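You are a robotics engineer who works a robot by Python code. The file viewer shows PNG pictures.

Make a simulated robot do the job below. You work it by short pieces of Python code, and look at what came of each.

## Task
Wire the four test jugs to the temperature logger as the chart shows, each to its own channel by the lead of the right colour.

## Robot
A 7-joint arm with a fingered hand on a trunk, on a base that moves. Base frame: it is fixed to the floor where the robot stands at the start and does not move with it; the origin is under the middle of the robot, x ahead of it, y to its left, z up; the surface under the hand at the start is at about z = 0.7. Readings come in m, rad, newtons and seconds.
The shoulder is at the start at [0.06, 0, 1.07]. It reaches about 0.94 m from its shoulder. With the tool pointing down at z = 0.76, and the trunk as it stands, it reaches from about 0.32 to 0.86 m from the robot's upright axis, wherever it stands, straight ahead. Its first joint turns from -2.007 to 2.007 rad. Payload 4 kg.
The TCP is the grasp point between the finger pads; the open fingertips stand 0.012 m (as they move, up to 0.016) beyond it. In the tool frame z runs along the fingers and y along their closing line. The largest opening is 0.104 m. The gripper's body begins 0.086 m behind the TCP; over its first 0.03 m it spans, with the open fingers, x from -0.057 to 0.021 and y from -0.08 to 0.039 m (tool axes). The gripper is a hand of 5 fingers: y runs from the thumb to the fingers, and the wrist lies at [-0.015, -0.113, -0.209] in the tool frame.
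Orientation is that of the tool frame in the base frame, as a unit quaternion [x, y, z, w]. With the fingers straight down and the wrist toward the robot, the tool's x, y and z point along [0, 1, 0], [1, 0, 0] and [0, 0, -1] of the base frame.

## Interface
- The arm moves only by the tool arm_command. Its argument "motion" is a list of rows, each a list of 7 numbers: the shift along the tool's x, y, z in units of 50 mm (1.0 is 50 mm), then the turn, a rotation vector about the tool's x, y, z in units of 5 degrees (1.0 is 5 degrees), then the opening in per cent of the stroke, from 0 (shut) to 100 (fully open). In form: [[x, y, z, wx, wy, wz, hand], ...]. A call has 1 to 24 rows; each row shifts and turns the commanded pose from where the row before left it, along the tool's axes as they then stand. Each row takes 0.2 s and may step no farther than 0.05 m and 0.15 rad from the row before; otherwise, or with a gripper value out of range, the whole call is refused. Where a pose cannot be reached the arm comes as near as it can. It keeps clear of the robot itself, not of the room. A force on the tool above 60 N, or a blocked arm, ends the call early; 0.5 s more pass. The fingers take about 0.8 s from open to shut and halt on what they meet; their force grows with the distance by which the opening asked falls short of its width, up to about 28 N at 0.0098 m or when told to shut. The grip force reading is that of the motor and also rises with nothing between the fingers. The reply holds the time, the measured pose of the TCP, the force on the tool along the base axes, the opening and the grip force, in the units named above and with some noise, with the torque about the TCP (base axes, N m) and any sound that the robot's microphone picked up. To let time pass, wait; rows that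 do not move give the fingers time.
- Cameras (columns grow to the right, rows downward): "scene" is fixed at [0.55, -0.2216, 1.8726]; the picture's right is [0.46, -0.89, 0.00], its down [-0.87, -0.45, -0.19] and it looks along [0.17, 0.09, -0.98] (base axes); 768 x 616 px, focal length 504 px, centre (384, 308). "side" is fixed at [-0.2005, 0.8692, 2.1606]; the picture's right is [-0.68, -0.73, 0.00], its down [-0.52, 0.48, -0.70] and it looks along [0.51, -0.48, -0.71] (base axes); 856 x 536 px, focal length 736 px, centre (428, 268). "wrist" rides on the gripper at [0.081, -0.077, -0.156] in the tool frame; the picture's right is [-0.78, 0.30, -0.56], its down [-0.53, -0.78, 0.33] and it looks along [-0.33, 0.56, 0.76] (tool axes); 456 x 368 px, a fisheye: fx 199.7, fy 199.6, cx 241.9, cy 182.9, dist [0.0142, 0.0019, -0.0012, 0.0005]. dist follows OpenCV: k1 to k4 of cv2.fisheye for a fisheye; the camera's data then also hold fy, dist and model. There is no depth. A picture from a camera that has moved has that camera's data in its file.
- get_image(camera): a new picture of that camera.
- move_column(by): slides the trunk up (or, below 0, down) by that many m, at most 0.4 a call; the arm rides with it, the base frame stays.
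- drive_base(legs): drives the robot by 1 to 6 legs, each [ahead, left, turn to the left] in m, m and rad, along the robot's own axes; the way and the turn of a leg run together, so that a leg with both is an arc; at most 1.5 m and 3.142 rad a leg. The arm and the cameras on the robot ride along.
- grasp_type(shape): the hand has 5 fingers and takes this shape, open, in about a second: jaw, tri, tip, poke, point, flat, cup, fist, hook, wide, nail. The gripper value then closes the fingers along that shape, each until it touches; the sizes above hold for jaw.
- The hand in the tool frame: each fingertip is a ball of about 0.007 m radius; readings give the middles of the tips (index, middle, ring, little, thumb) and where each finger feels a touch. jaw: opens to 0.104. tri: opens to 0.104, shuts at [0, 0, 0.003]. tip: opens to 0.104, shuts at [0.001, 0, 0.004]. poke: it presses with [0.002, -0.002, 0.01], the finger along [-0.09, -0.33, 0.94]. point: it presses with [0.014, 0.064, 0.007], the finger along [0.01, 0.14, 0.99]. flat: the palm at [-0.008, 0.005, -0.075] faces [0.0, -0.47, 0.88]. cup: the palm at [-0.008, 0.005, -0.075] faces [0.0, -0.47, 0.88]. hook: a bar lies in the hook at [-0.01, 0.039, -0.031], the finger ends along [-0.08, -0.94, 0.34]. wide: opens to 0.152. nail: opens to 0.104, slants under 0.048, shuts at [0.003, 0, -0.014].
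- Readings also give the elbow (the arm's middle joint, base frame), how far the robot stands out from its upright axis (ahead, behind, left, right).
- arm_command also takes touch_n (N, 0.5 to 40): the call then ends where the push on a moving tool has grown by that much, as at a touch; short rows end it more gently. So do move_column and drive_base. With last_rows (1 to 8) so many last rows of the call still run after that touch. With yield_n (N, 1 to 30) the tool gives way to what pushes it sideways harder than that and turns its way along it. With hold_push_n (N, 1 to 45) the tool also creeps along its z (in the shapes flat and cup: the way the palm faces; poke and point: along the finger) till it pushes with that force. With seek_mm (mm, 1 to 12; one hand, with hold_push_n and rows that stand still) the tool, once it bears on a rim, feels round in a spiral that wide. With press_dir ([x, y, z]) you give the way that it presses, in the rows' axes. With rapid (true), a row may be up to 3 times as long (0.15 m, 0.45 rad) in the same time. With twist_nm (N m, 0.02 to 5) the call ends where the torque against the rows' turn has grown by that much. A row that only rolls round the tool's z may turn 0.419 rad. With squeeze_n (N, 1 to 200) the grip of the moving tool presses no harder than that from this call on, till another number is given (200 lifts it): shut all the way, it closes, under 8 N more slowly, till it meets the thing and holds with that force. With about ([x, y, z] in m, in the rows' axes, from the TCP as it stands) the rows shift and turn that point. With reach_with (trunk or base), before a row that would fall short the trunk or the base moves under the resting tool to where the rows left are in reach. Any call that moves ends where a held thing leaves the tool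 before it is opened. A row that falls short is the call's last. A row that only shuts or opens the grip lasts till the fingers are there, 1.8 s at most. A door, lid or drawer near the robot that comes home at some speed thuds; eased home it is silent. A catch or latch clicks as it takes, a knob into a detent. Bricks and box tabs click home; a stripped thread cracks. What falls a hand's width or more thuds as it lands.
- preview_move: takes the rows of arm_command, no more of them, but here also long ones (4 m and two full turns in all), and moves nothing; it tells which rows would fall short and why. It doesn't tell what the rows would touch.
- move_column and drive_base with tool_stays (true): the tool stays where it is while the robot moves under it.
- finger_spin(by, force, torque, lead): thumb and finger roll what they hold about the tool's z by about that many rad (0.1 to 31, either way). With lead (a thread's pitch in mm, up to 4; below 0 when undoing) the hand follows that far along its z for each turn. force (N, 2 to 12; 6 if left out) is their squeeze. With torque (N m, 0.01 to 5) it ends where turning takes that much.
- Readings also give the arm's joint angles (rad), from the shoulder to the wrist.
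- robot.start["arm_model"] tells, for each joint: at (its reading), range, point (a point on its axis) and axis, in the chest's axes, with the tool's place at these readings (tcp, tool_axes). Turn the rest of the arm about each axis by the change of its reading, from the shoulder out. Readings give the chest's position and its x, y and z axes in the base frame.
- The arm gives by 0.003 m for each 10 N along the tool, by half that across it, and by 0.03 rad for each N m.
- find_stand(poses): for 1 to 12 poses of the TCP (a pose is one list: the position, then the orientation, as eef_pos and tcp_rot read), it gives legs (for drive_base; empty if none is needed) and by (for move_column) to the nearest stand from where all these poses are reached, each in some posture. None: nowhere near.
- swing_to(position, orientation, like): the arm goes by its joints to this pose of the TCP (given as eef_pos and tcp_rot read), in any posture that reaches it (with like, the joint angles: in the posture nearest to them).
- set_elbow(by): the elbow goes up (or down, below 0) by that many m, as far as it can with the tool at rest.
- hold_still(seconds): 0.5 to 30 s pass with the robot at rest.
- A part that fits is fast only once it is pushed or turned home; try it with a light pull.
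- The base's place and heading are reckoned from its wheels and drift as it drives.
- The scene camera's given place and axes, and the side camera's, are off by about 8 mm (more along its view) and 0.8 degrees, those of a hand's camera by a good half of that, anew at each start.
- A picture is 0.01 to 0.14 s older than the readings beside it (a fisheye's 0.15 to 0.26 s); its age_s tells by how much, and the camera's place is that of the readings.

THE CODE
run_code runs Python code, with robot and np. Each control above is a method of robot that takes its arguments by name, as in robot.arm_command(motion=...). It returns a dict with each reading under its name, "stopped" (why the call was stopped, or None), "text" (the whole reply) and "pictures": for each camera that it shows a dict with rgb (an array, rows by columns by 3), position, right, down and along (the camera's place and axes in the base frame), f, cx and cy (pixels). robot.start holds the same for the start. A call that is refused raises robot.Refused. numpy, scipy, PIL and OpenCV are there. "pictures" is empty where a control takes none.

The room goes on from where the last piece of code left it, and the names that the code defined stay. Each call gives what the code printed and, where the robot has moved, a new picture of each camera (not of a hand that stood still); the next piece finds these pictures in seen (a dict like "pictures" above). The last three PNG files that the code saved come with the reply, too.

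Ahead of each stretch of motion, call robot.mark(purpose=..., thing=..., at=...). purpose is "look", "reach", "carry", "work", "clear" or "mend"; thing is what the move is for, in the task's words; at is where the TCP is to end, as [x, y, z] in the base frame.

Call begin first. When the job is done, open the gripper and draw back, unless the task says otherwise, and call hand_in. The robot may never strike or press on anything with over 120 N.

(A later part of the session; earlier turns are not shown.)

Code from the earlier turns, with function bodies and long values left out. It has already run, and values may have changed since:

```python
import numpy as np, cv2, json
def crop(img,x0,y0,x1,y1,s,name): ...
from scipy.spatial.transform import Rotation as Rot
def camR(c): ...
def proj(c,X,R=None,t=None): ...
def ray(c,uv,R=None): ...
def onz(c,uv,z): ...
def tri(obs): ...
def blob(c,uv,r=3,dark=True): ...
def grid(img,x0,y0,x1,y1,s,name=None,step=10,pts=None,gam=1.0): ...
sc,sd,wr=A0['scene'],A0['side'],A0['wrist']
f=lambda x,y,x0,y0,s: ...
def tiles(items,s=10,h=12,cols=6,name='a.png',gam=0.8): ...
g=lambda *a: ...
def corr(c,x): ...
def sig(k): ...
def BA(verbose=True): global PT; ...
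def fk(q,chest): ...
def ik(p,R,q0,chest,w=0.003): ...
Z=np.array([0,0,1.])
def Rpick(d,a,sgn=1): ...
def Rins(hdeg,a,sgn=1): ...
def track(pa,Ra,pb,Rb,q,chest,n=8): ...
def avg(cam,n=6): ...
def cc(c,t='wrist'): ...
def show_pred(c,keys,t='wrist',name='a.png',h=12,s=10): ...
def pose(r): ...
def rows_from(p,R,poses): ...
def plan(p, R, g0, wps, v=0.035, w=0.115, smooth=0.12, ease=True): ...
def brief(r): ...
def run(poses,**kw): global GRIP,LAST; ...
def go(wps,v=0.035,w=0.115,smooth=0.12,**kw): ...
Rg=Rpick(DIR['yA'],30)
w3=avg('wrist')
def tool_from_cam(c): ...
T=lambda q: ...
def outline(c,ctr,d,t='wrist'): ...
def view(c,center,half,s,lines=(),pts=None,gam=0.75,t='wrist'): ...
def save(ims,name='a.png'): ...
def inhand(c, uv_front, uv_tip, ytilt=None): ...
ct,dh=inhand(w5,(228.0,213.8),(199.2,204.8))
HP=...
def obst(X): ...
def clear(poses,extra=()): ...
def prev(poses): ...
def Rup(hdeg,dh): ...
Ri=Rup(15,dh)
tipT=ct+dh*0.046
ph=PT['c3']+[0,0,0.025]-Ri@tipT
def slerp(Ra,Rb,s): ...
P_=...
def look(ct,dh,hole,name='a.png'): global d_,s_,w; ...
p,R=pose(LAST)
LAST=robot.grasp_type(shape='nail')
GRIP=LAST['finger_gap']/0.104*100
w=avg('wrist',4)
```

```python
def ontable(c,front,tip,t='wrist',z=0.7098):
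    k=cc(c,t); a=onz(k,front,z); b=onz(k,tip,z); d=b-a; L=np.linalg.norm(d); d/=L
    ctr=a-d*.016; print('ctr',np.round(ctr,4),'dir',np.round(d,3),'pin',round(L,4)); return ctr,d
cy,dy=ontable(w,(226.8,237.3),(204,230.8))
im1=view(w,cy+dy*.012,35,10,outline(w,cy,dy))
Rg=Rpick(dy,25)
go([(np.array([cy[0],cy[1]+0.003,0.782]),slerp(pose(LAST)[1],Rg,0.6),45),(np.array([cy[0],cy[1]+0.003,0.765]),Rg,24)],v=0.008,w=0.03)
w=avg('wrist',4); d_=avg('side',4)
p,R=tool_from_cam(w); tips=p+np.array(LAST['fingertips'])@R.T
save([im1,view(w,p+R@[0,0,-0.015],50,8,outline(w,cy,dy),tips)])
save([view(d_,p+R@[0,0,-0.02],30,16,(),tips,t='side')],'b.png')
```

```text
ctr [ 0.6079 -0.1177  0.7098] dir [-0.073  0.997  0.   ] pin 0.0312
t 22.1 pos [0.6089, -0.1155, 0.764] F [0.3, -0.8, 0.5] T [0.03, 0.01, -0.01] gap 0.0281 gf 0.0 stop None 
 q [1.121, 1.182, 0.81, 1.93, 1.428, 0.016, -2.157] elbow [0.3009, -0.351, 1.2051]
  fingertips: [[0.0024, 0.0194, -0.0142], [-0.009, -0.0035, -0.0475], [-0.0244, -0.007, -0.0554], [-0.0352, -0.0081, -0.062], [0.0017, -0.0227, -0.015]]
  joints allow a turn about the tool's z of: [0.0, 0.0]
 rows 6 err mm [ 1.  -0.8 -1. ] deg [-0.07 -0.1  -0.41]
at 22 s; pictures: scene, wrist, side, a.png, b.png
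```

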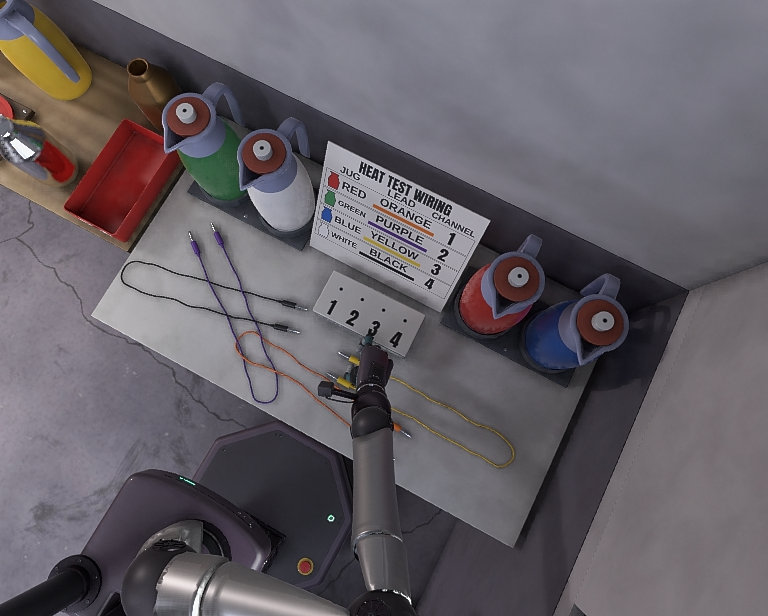

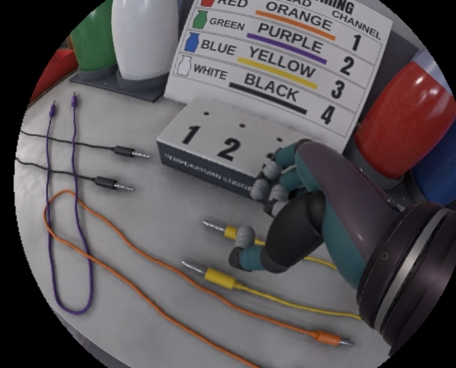

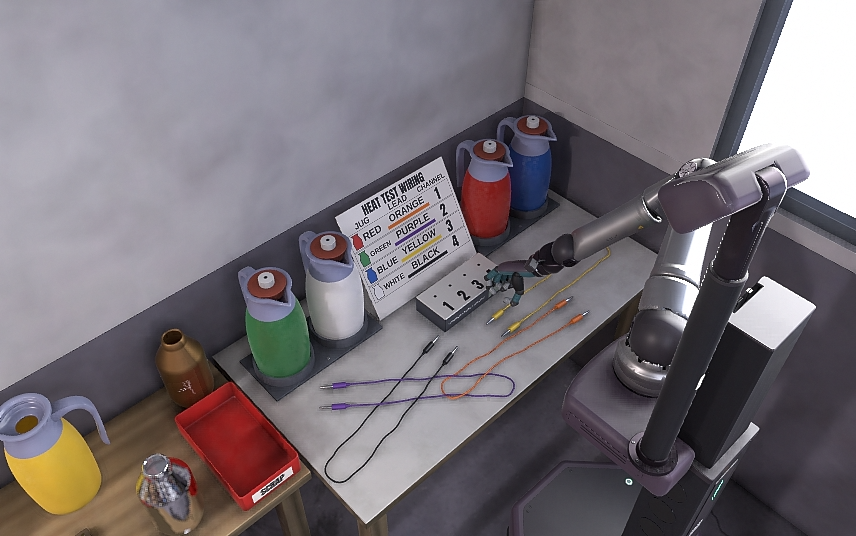

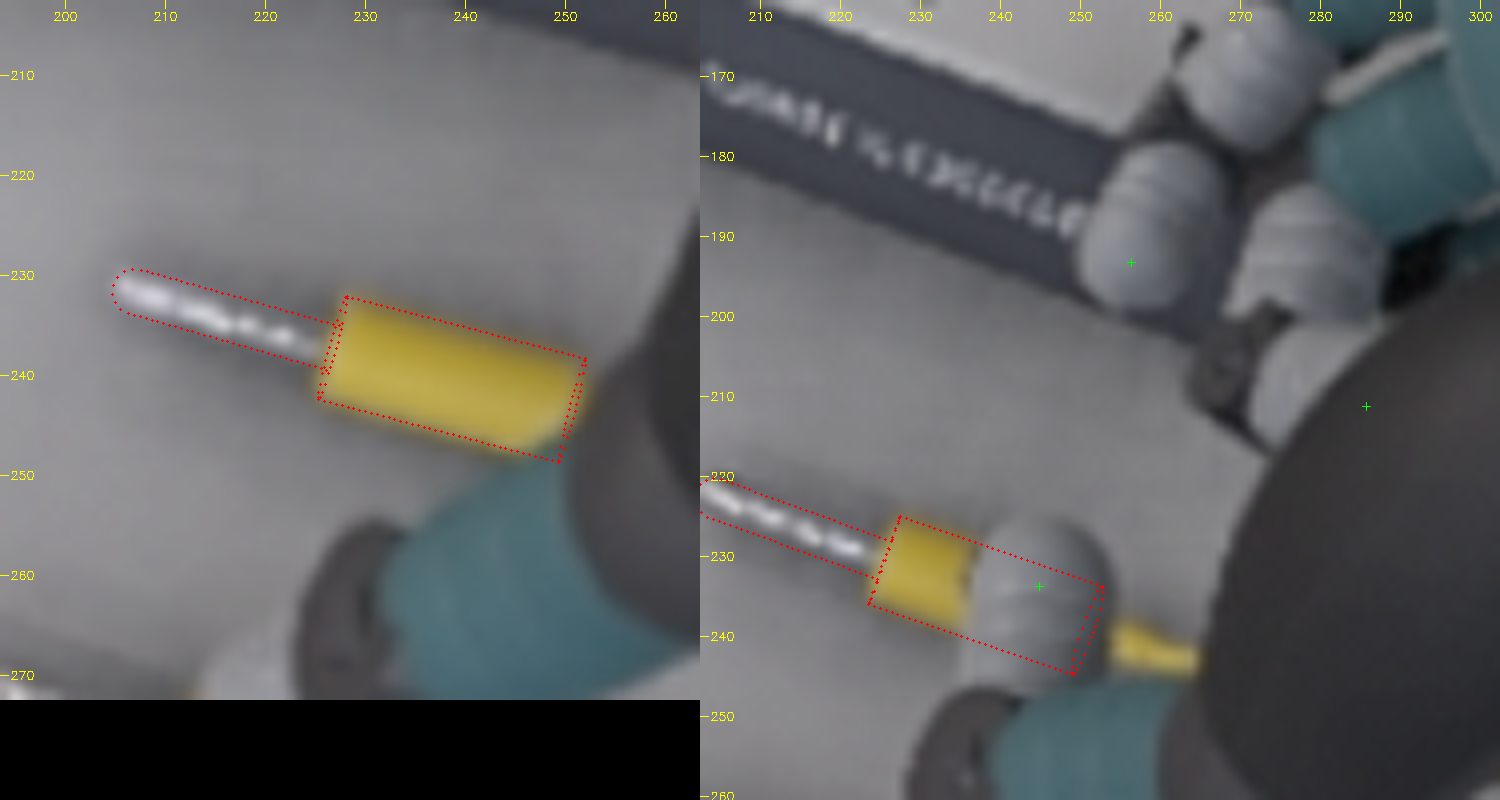

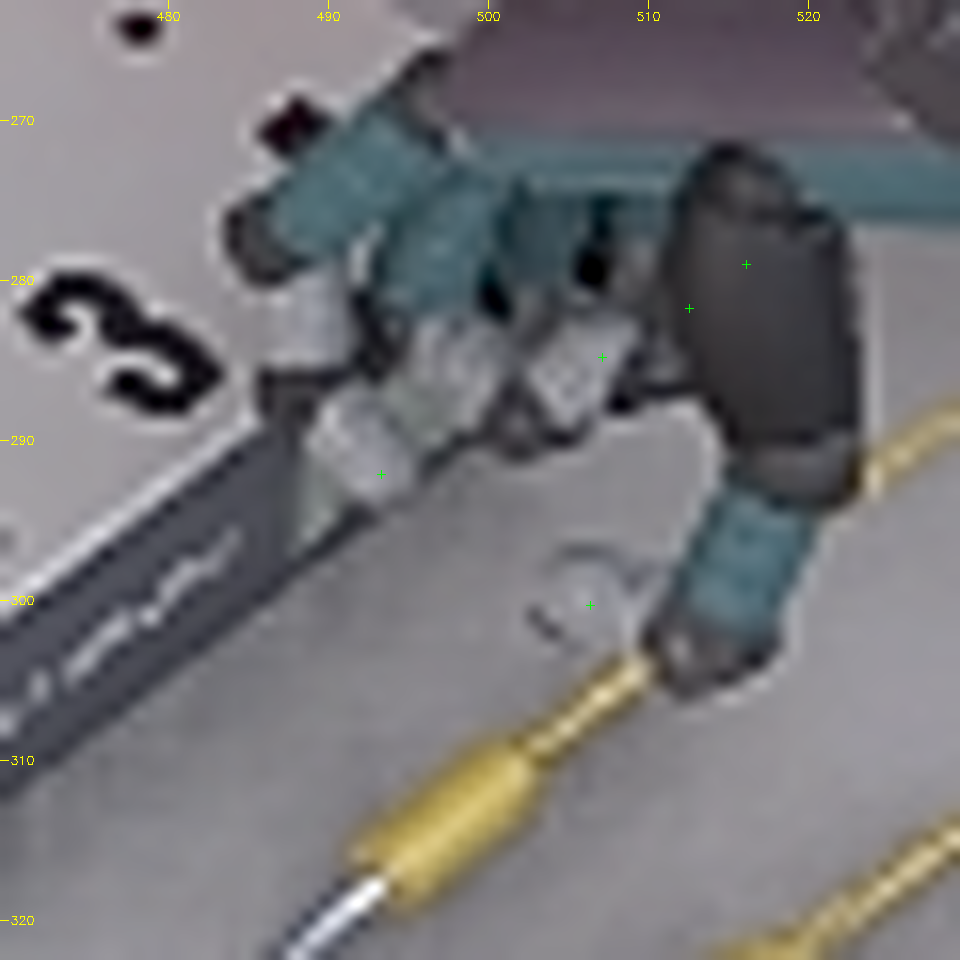

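```python
p,R=tool_from_cam(w)
for nm,a,b in [('idxPIP',(276,157),(486.5,277.5)),('idxDIP',(263,178),(488.5,287)),('midDIP',(269,206),(502,288.5)),('thbIP',(237,257),(514,302.5))]:
    X,e=tri([(cc(w),np.array(a,float)),(cc(d_,'side'),np.array(b,float))]); print(nm,np.round(R.T@(X-p),4),e)
k=cc(d_,'side'); o=R.T@(k['position']-p)
for nm,uv,x in [('ringDIP',(508.5,286),-0.026),('midDIP',(502,288.5),-0.009),('idxPIP',(486.5,277.5),0.009),('idxPIPout',(483.5,276.5),0.009)]:
    d=R.T@ray(k,uv); print(nm,np.round(o+d*(x-o[0])/d[0],4))
s_=avg('scene',4)
pts=p+np.array([[0.009,0.05,-0.045],[0.009,0.06,-0.045]])@R.T
save([view(w,p+R@[0,0.02,-0.03],45,8,(),pts),view(s_,p+R@[0,0.02,-0.03],25,15,(),pts,t='scene')])
```

```text
idxPIP [ 0.0077  0.0492 -0.0402] [array([ 1. , -1.1]), array([0.1, 0.5])]
idxDIP [ 0.0026  0.0368 -0.0185] [array([ 0.4, -0.6]), array([0.1, 0.3])]
midDIP [-0.0011  0.0017 -0.0346] [array([ 0.3, -0.7]), array([0.1, 0.2])]
thbIP [ 0.0079 -0.0468 -0.0251] [array([0. , 0.2]), array([-0.1, -0. ])]
ringDIP [-0.026  -0.0001 -0.0381]
midDIP [-0.009   0.0061 -0.0307]
idxPIP [ 0.009   0.0493 -0.042 ]
idxPIPout [ 0.009   0.0583 -0.0397]
at 22 s; pictures: a.png
```

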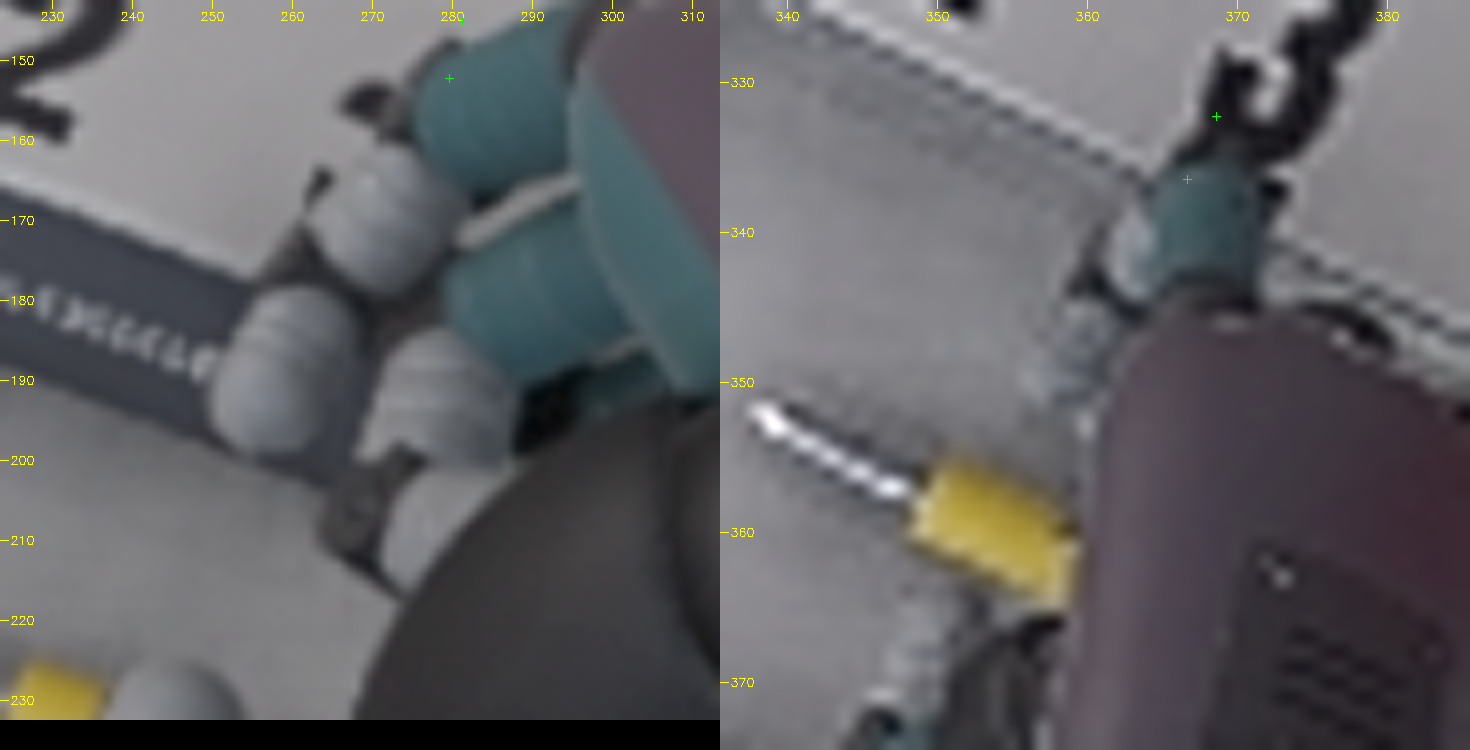

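```python
k=cc(sc,'scene')
a=onz(k,g(88,350,300,260,7),0.757); b=onz(k,g(735,678,300,260,7),0.757); print(a,b, np.interp(-0.125,[b[1],a[1]],[b[0],a[0]]))
k=cc(w3); print([np.round(onz(k,g(*uv,130,110,6),0.757),4) for uv in [(148,284),(400,360),(700,450)]],[np.round(onz(k,g(*uv,130,110,6),0.7025),4) for uv in [(192,408),(500,503),(800,590)]])
```

```text
[0.65927307 0.02262035 0.757     ] [ 0.66614929 -0.21322231  0.757     ] 0.6635770825155729
[array([0.6567, 0.0196, 0.757 ]), array([ 0.658 , -0.0432,  0.757 ]), array([ 0.6594, -0.1073,  0.757 ])] [array([0.66  , 0.0247, 0.7025]), array([ 0.6634, -0.0615,  0.7025]), array([ 0.6664, -0.1363,  0.7025])]
at 22 s; pictures: none, as the robot has not moved
```

```python
NP=np.array([0.0023,-0.0016,-0.0145])
pg=cy-dy*0.004-Rg@NP; pg[2]=0.709-(Rg@NP)[2]; pg-=Rg[:,1]*0.0022; print(pg)
robot.mark(purpose="mend",thing="yellow lead's plug, grip anew",at=[float(x) for x in pg])
go([(pg+[0,0,0.04],Rg,19)],v=0.015)
def down(steps,grip,lat=np.zeros(3),**kw):
    global LAST,GRIP
    p,R=pose(LAST)
    rows=[[float(x) for x in list(R.T@(np.array([0,0,-s])+(lat if i==0 else 0))/0.05)+[0,0,0,grip]] for i,s in enumerate(steps)]
    LAST=robot.arm_command(motion=rows,**kw); GRIP=grip; brief(LAST)
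down([0.004]*8+[0.0015]*9,19,touch_n=3.0)
w=avg('wrist',4); p,R=tool_from_cam(w); print(p)
save([view(w,p+R@[0,0,-0.015],50,10,outline(w,cy,dy),p+np.array(LAST['fingertips'])@R.T)])
```

```text
[ 0.60730464 -0.11770318  0.69488652]
t 23.4 pos [0.6074, -0.1182, 0.7348] F [-0.1, -0.4, 0.4] T [-0.04, 0.0, 0.0] gap 0.0195 gf 0.1 stop None 
 q [1.171, 1.323, 0.853, 1.892, 1.34, -0.058, -2.192] elbow [0.2914, -0.3737, 1.1575]
  fingertips: [[0.0026, 0.0171, -0.0131], [-0.009, -0.0035, -0.0475], [-0.0244, -0.007, -0.0554], [-0.0371, -0.0077, -0.0617], [0.0019, -0.0182, -0.0154]]
  joints allow a turn about the tool's z of: [0.0, 0.0]
 rows 4 err mm [ 0.1 -0.5 -0.1] deg [ 0.17 -0.11  0.08]
t 24.9 pos [0.6075, -0.116, 0.7244] F [0.2, 0.0, -0.3] T [0.01, -0.04, 0.0] gap 0.0195 gf 0.0 stop stopped in row 5: the force on the tool changed by as much as was asked; the commanded pose now lies on the row's line, as far along as the tool got 
 q [1.192, 1.379, 0.873, 1.878, 1.285, -0.091, -2.185] elbow [0.2853, -0.3808, 1.1368]
  fingertips: [[0.0026, 0.0171, -0.0131], [-0.009, -0.0035, -0.0475], [-0.0244, -0.007, -0.0554], [-0.0371, -0.0077, -0.0617], [0.0019, -0.0182, -0.0154]]
  joints allow a turn about the tool's z of: [0.0, 0.0]
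  stopped in row 5: the force on the tool changed by as much as was asked; the commanded pose now lies on the row's line, as far along as the tool got
[ 0.60743035 -0.1164594   0.7237792 ]
at 25 s; pictures: scene, wrist, side, a.png
```

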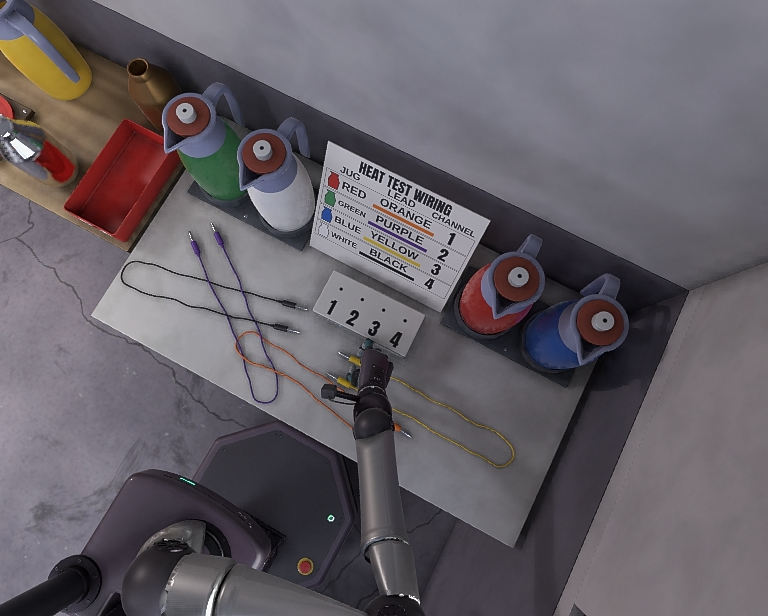

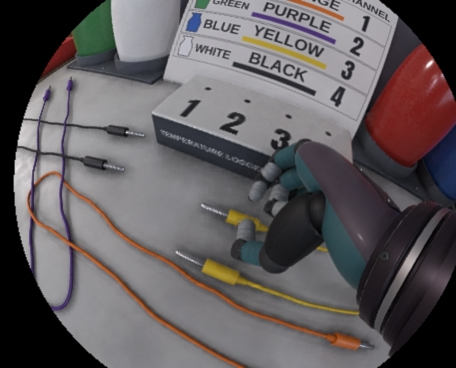

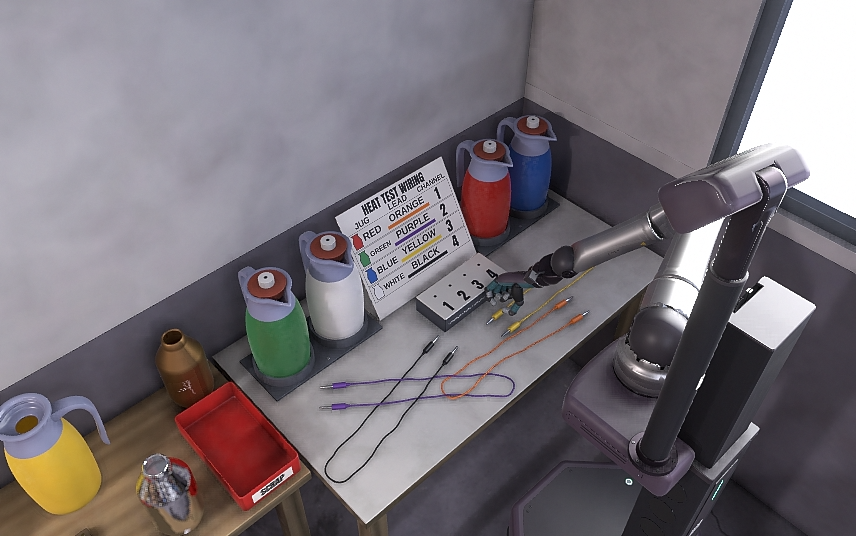

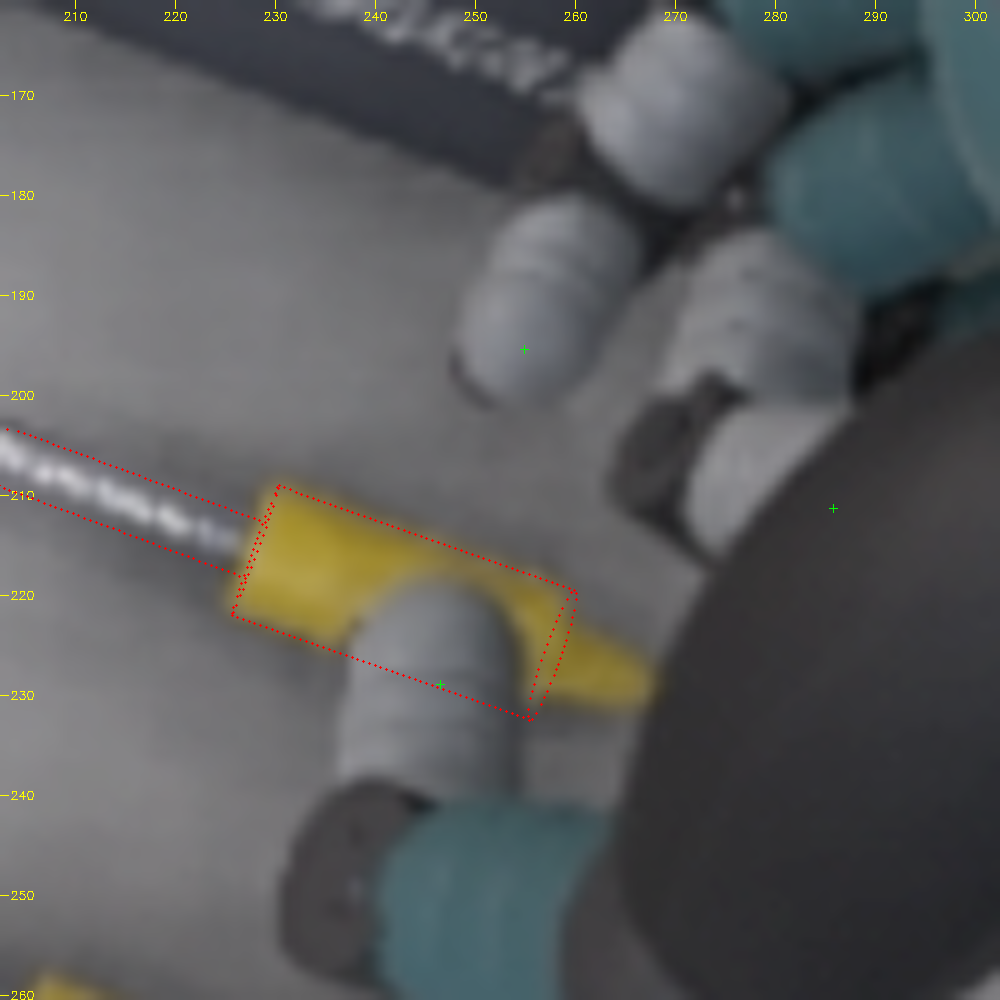

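```python
down([0.0]+[0.003]*7+[0.0015]*9,19,lat=np.array([-0.0027,-0.001,0]),touch_n=3.5)
w=avg('wrist',4); p,R=tool_from_cam(w); print(p)
save([view(w,p+R@[0,0,-0.015],50,10,outline(w,cy,dy),p+np.array(LAST['fingertips'])@R.T)])
```

```text
t 28.7 pos [0.6046, -0.1181, 0.6944] F [0.3, -0.8, 0.1] T [-0.01, 0.02, -0.01] gap 0.0192 gf 0.0 stop stopped in row 17: the force on the tool changed by as much as was asked; the commanded pose now lies on the row's line, as far along as the tool got 
 q [1.211, 1.484, 0.874, 1.836, 1.189, -0.119, -2.178] elbow [0.2791, -0.3861, 1.1026]
  fingertips: [[0.0026, 0.0171, -0.0131], [-0.009, -0.0035, -0.0475], [-0.0244, -0.007, -0.0554], [-0.0371, -0.0077, -0.0617], [0.003, -0.0177, -0.0158]]
  joints allow a turn about the tool's z of: [2.094, -2.967]
  stopped in row 17: the force on the tool changed by as much as was asked; the commanded pose now lies on the row's line, as far along as the tool got
[ 0.60603417 -0.11712964  0.69379507]
at 29 s; pictures: scene, wrist, side, a.png
```

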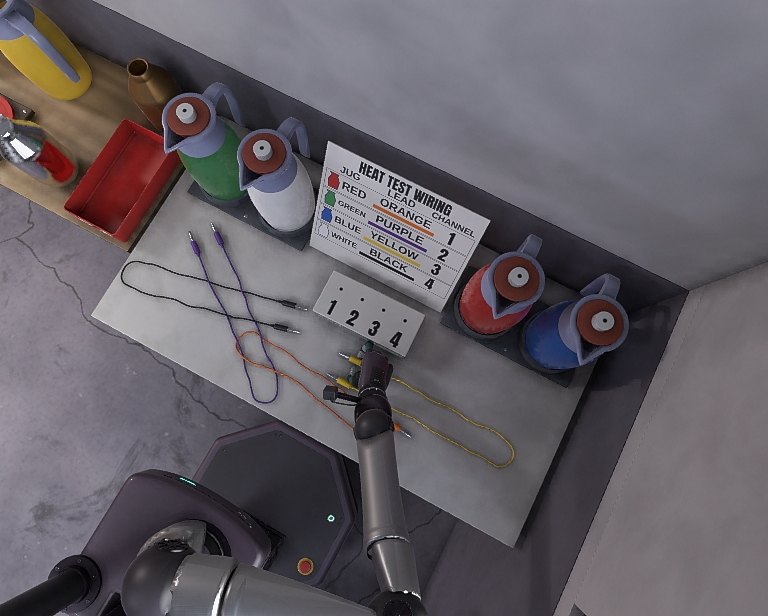

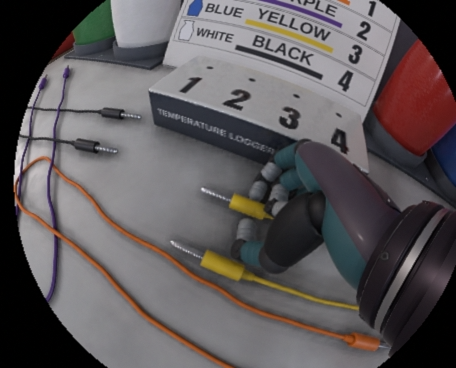

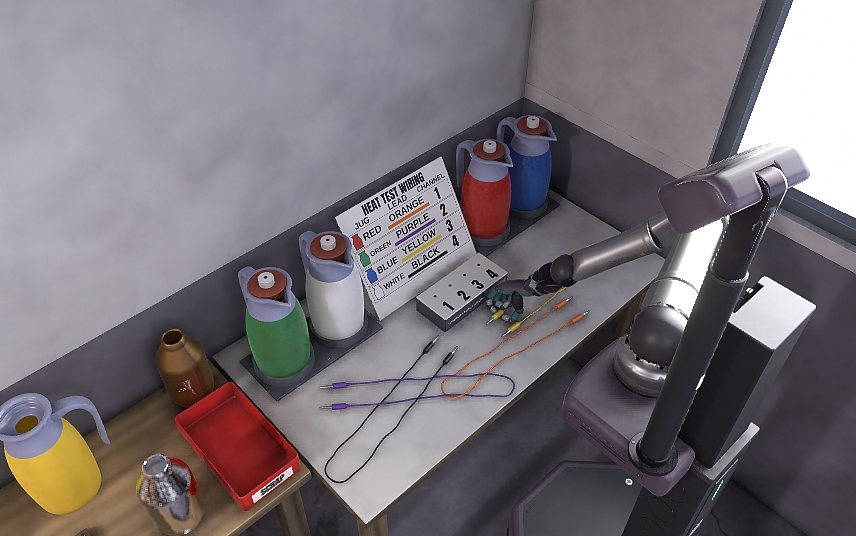

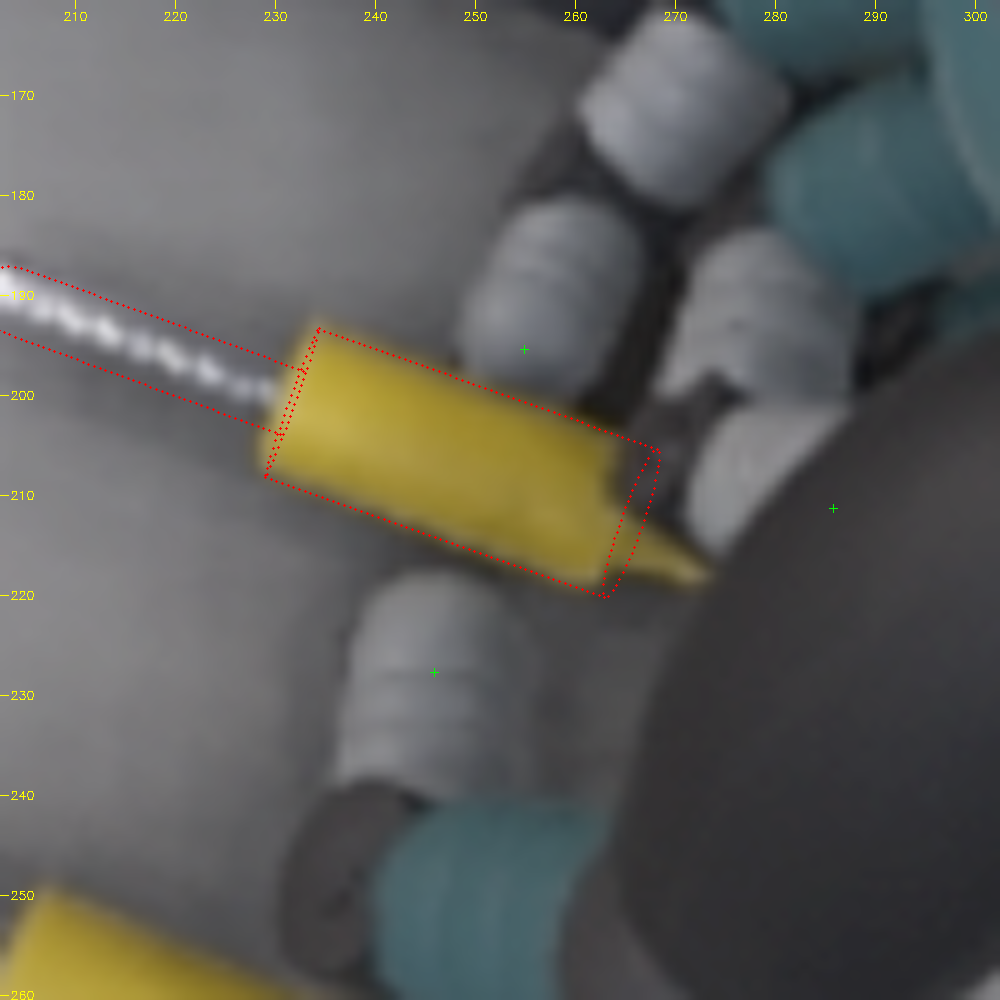

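```python
p,R=pose(LAST); it=np.array([0.0026,0.0171,-0.0131]); dT=np.array([np.cos(np.radians(25)),0,np.sin(np.radians(25))])
dR=Rot.from_rotvec(-np.radians(3)*dT).as_matrix(); sh=it-dR@it
DN=[float(x) for x in R.T@-Z]
rows=[[float(x) for x in list(sh/0.05)+list(-3/5*dT)+[19]],[0,0,0,0,0,0,19],[0,0,0,0,0,0,0],[0,0,0,0,0,0,0],[0,0,0,0,0,0,0]]
LAST=robot.arm_command(motion=rows,hold_push_n=3,press_dir=DN,squeeze_n=6); GRIP=0; brief(LAST)
w=avg('wrist',4); p,R=tool_from_cam(w); print(p)
save([view(w,p+R@[0.01,0,-0.01],50,10,outline(w,cy,dy),p+np.array(LAST['fingertips'])@R.T)])
```

```text
t 30.6 pos [0.6045, -0.1179, 0.694] F [-0.2, -1.1, 3.1] T [-0.02, 0.04, 0.01] gap 0.0092 gf 3.0 stop None 
 q [1.285, 1.567, 0.93, 1.85, 1.082, -0.157, -2.183] elbow [0.2567, -0.3969, 1.0726]
  mean force: [-0.45, -0.39, 3.36]
  fingertips: [[0.0025, 0.0102, -0.013], [-0.0079, -0.0044, -0.0539], [-0.0251, -0.0067, -0.061], [-0.0362, -0.0088, -0.0675], [0.0026, -0.0128, -0.0151]]
  touch: [[0.0031, 0.0064, -0.0131], -, -, -, [0.0024, -0.0105, -0.0121]]
  joints allow a turn about the tool's z of: [1.222, -2.967]
[ 0.60446362 -0.11793007  0.69394999]
at 31 s; pictures: scene, wrist, side, a.png
```

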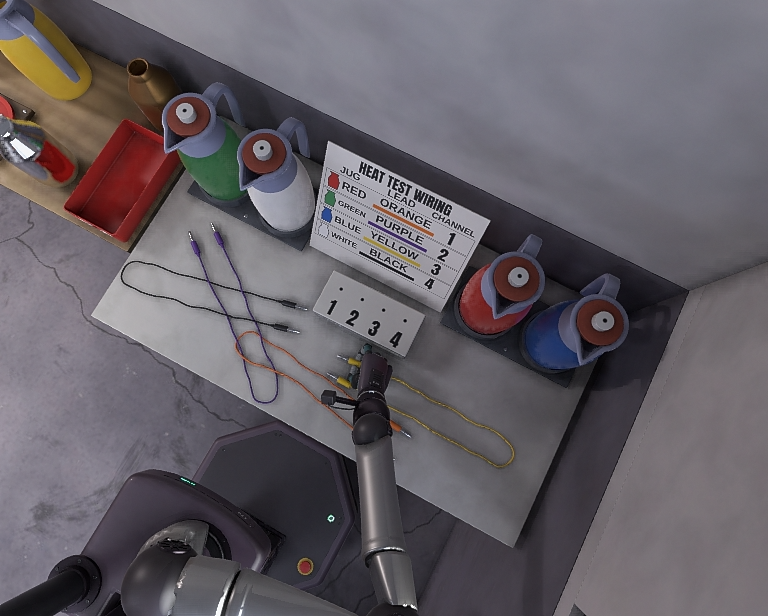

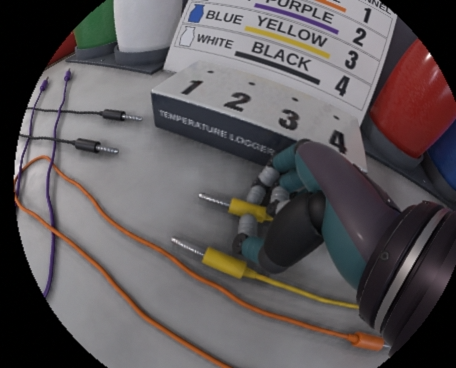

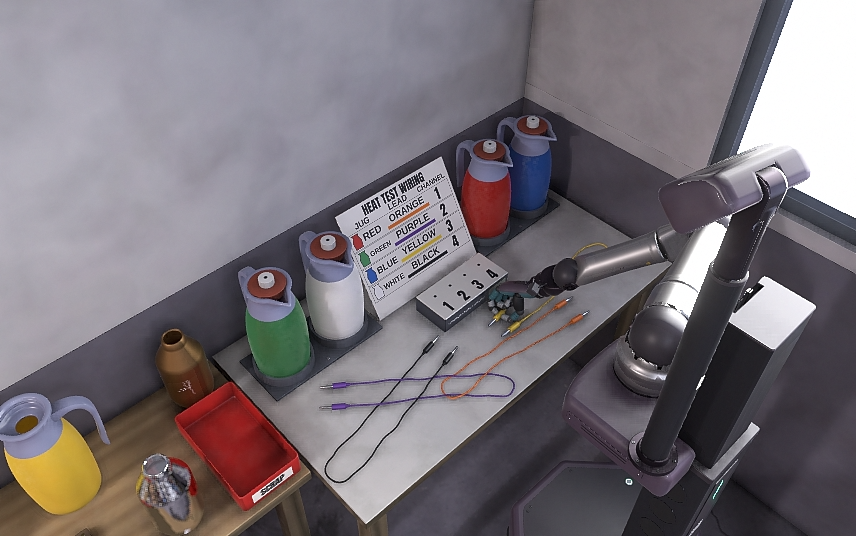

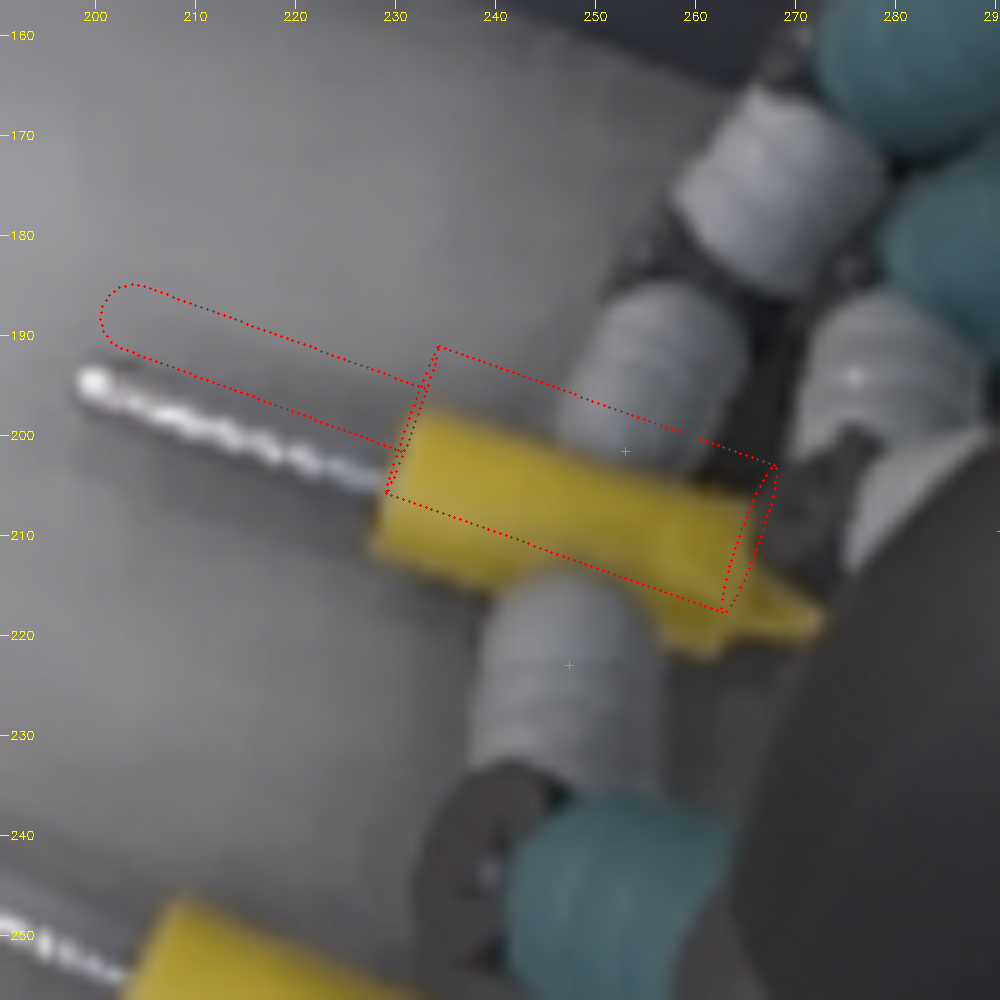

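```python
robot.mark(purpose="carry",thing="yellow lead's plug to channel 3",at=[0.737,-0.12,0.775])
down([-0.004,-0.008,-0.008,-0.008,-0.008],0)
w=avg('wrist',4); d_=avg('side',4); p,R=tool_from_cam(w); print(p)
save([view(w,p+R@[0.01,0,-0.01],45,9,(),p+np.array(LAST['fingertips'])@R.T),view(d_,p+R@[0.01,0,-0.01],22,16,(),t='side')])
```

```text
t 32.1 pos [0.6045, -0.1172, 0.73] F [-0.2, -0.4, 0.4] T [0.04, -0.03, 0.0] gap 0.0091 gf 2.7 stop None 
 q [1.272, 1.445, 0.939, 1.908, 1.14, -0.134, -2.14] elbow [0.2608, -0.3914, 1.113]
  fingertips: [[0.0025, 0.0102, -0.013], [-0.0079, -0.0044, -0.0539], [-0.0251, -0.0067, -0.061], [-0.0368, -0.0064, -0.0669], [0.0026, -0.0145, -0.0147]]
  touch: [[0.0027, 0.0059, -0.0124], -, -, -, [0.0019, -0.0083, -0.0143]]
  joints allow a turn about the tool's z of: [2.618, -3.142]
[ 0.60538672 -0.11790554  0.72731202]
at 32 s; pictures: scene, wrist, side, a.png
```

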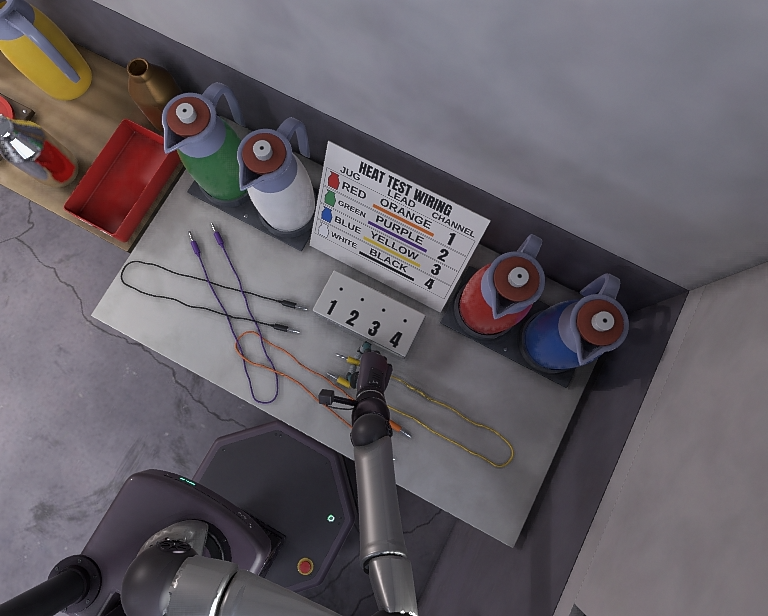

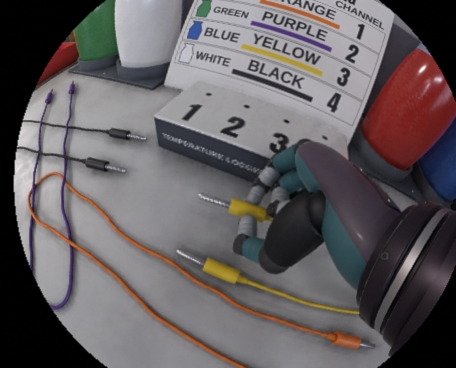

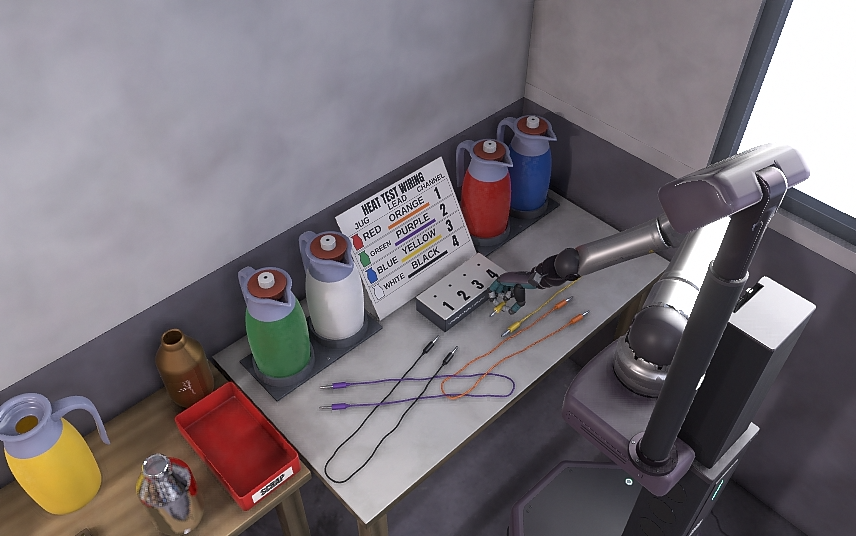

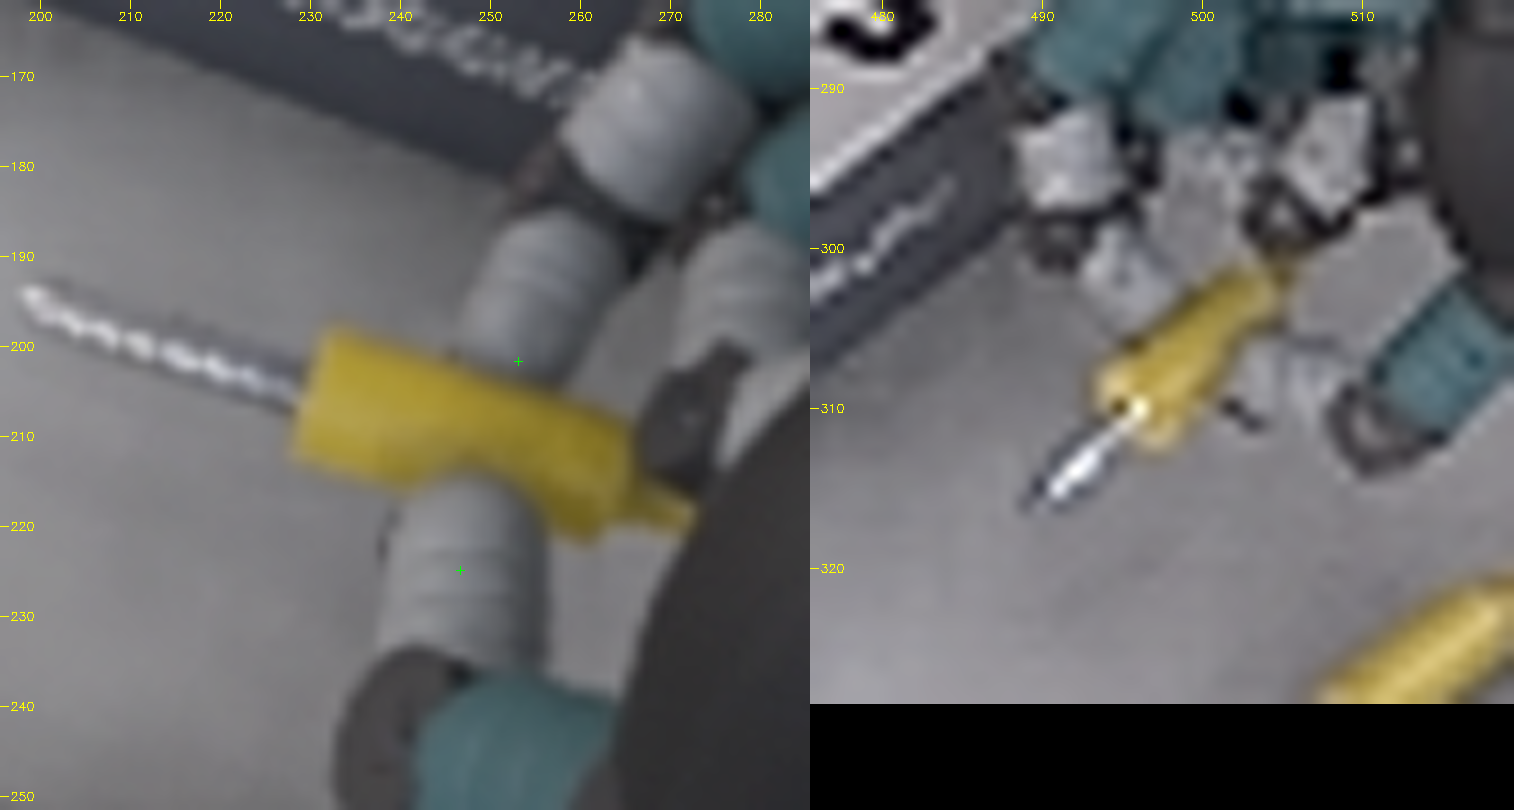

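```python
wa=w
down([-0.004,-0.006,-0.006,-0.006],0,squeeze_n=14)
w=avg('wrist',4); d_=avg('side',4); p,R=tool_from_cam(w); print(p)
save([view(w,p+R@[0.01,0,-0.01],45,9,(),p+np.array(LAST['fingertips'])@R.T),view(d_,p+R@[0.01,0,-0.01],22,16,(),t='side')])
```

```text
t 33.3 pos [0.605, -0.1169, 0.7496] F [-0.6, 0.3, -0.5] T [0.0, 0.02, -0.02] gap 0.008 gf 6.0 stop None 
 q [1.262, 1.37, 0.939, 1.934, 1.216, -0.11, -2.152] elbow [0.2625, -0.3874, 1.1423]
  fingertips: [[0.0031, 0.0099, -0.0127], [-0.0085, -0.0015, -0.0584], [-0.0242, -0.0037, -0.0657], [-0.0372, -0.006, -0.0696], [0.0026, -0.0145, -0.0147]]
  touch: [[0.0035, 0.0068, -0.013], -, -, -, [0.003, -0.008, -0.0144]]
  joints allow a turn about the tool's z of: [3.491, 0.0]
[ 0.60574785 -0.11582353  0.74974209]
at 33 s; pictures: scene, wrist, side, a.png
```

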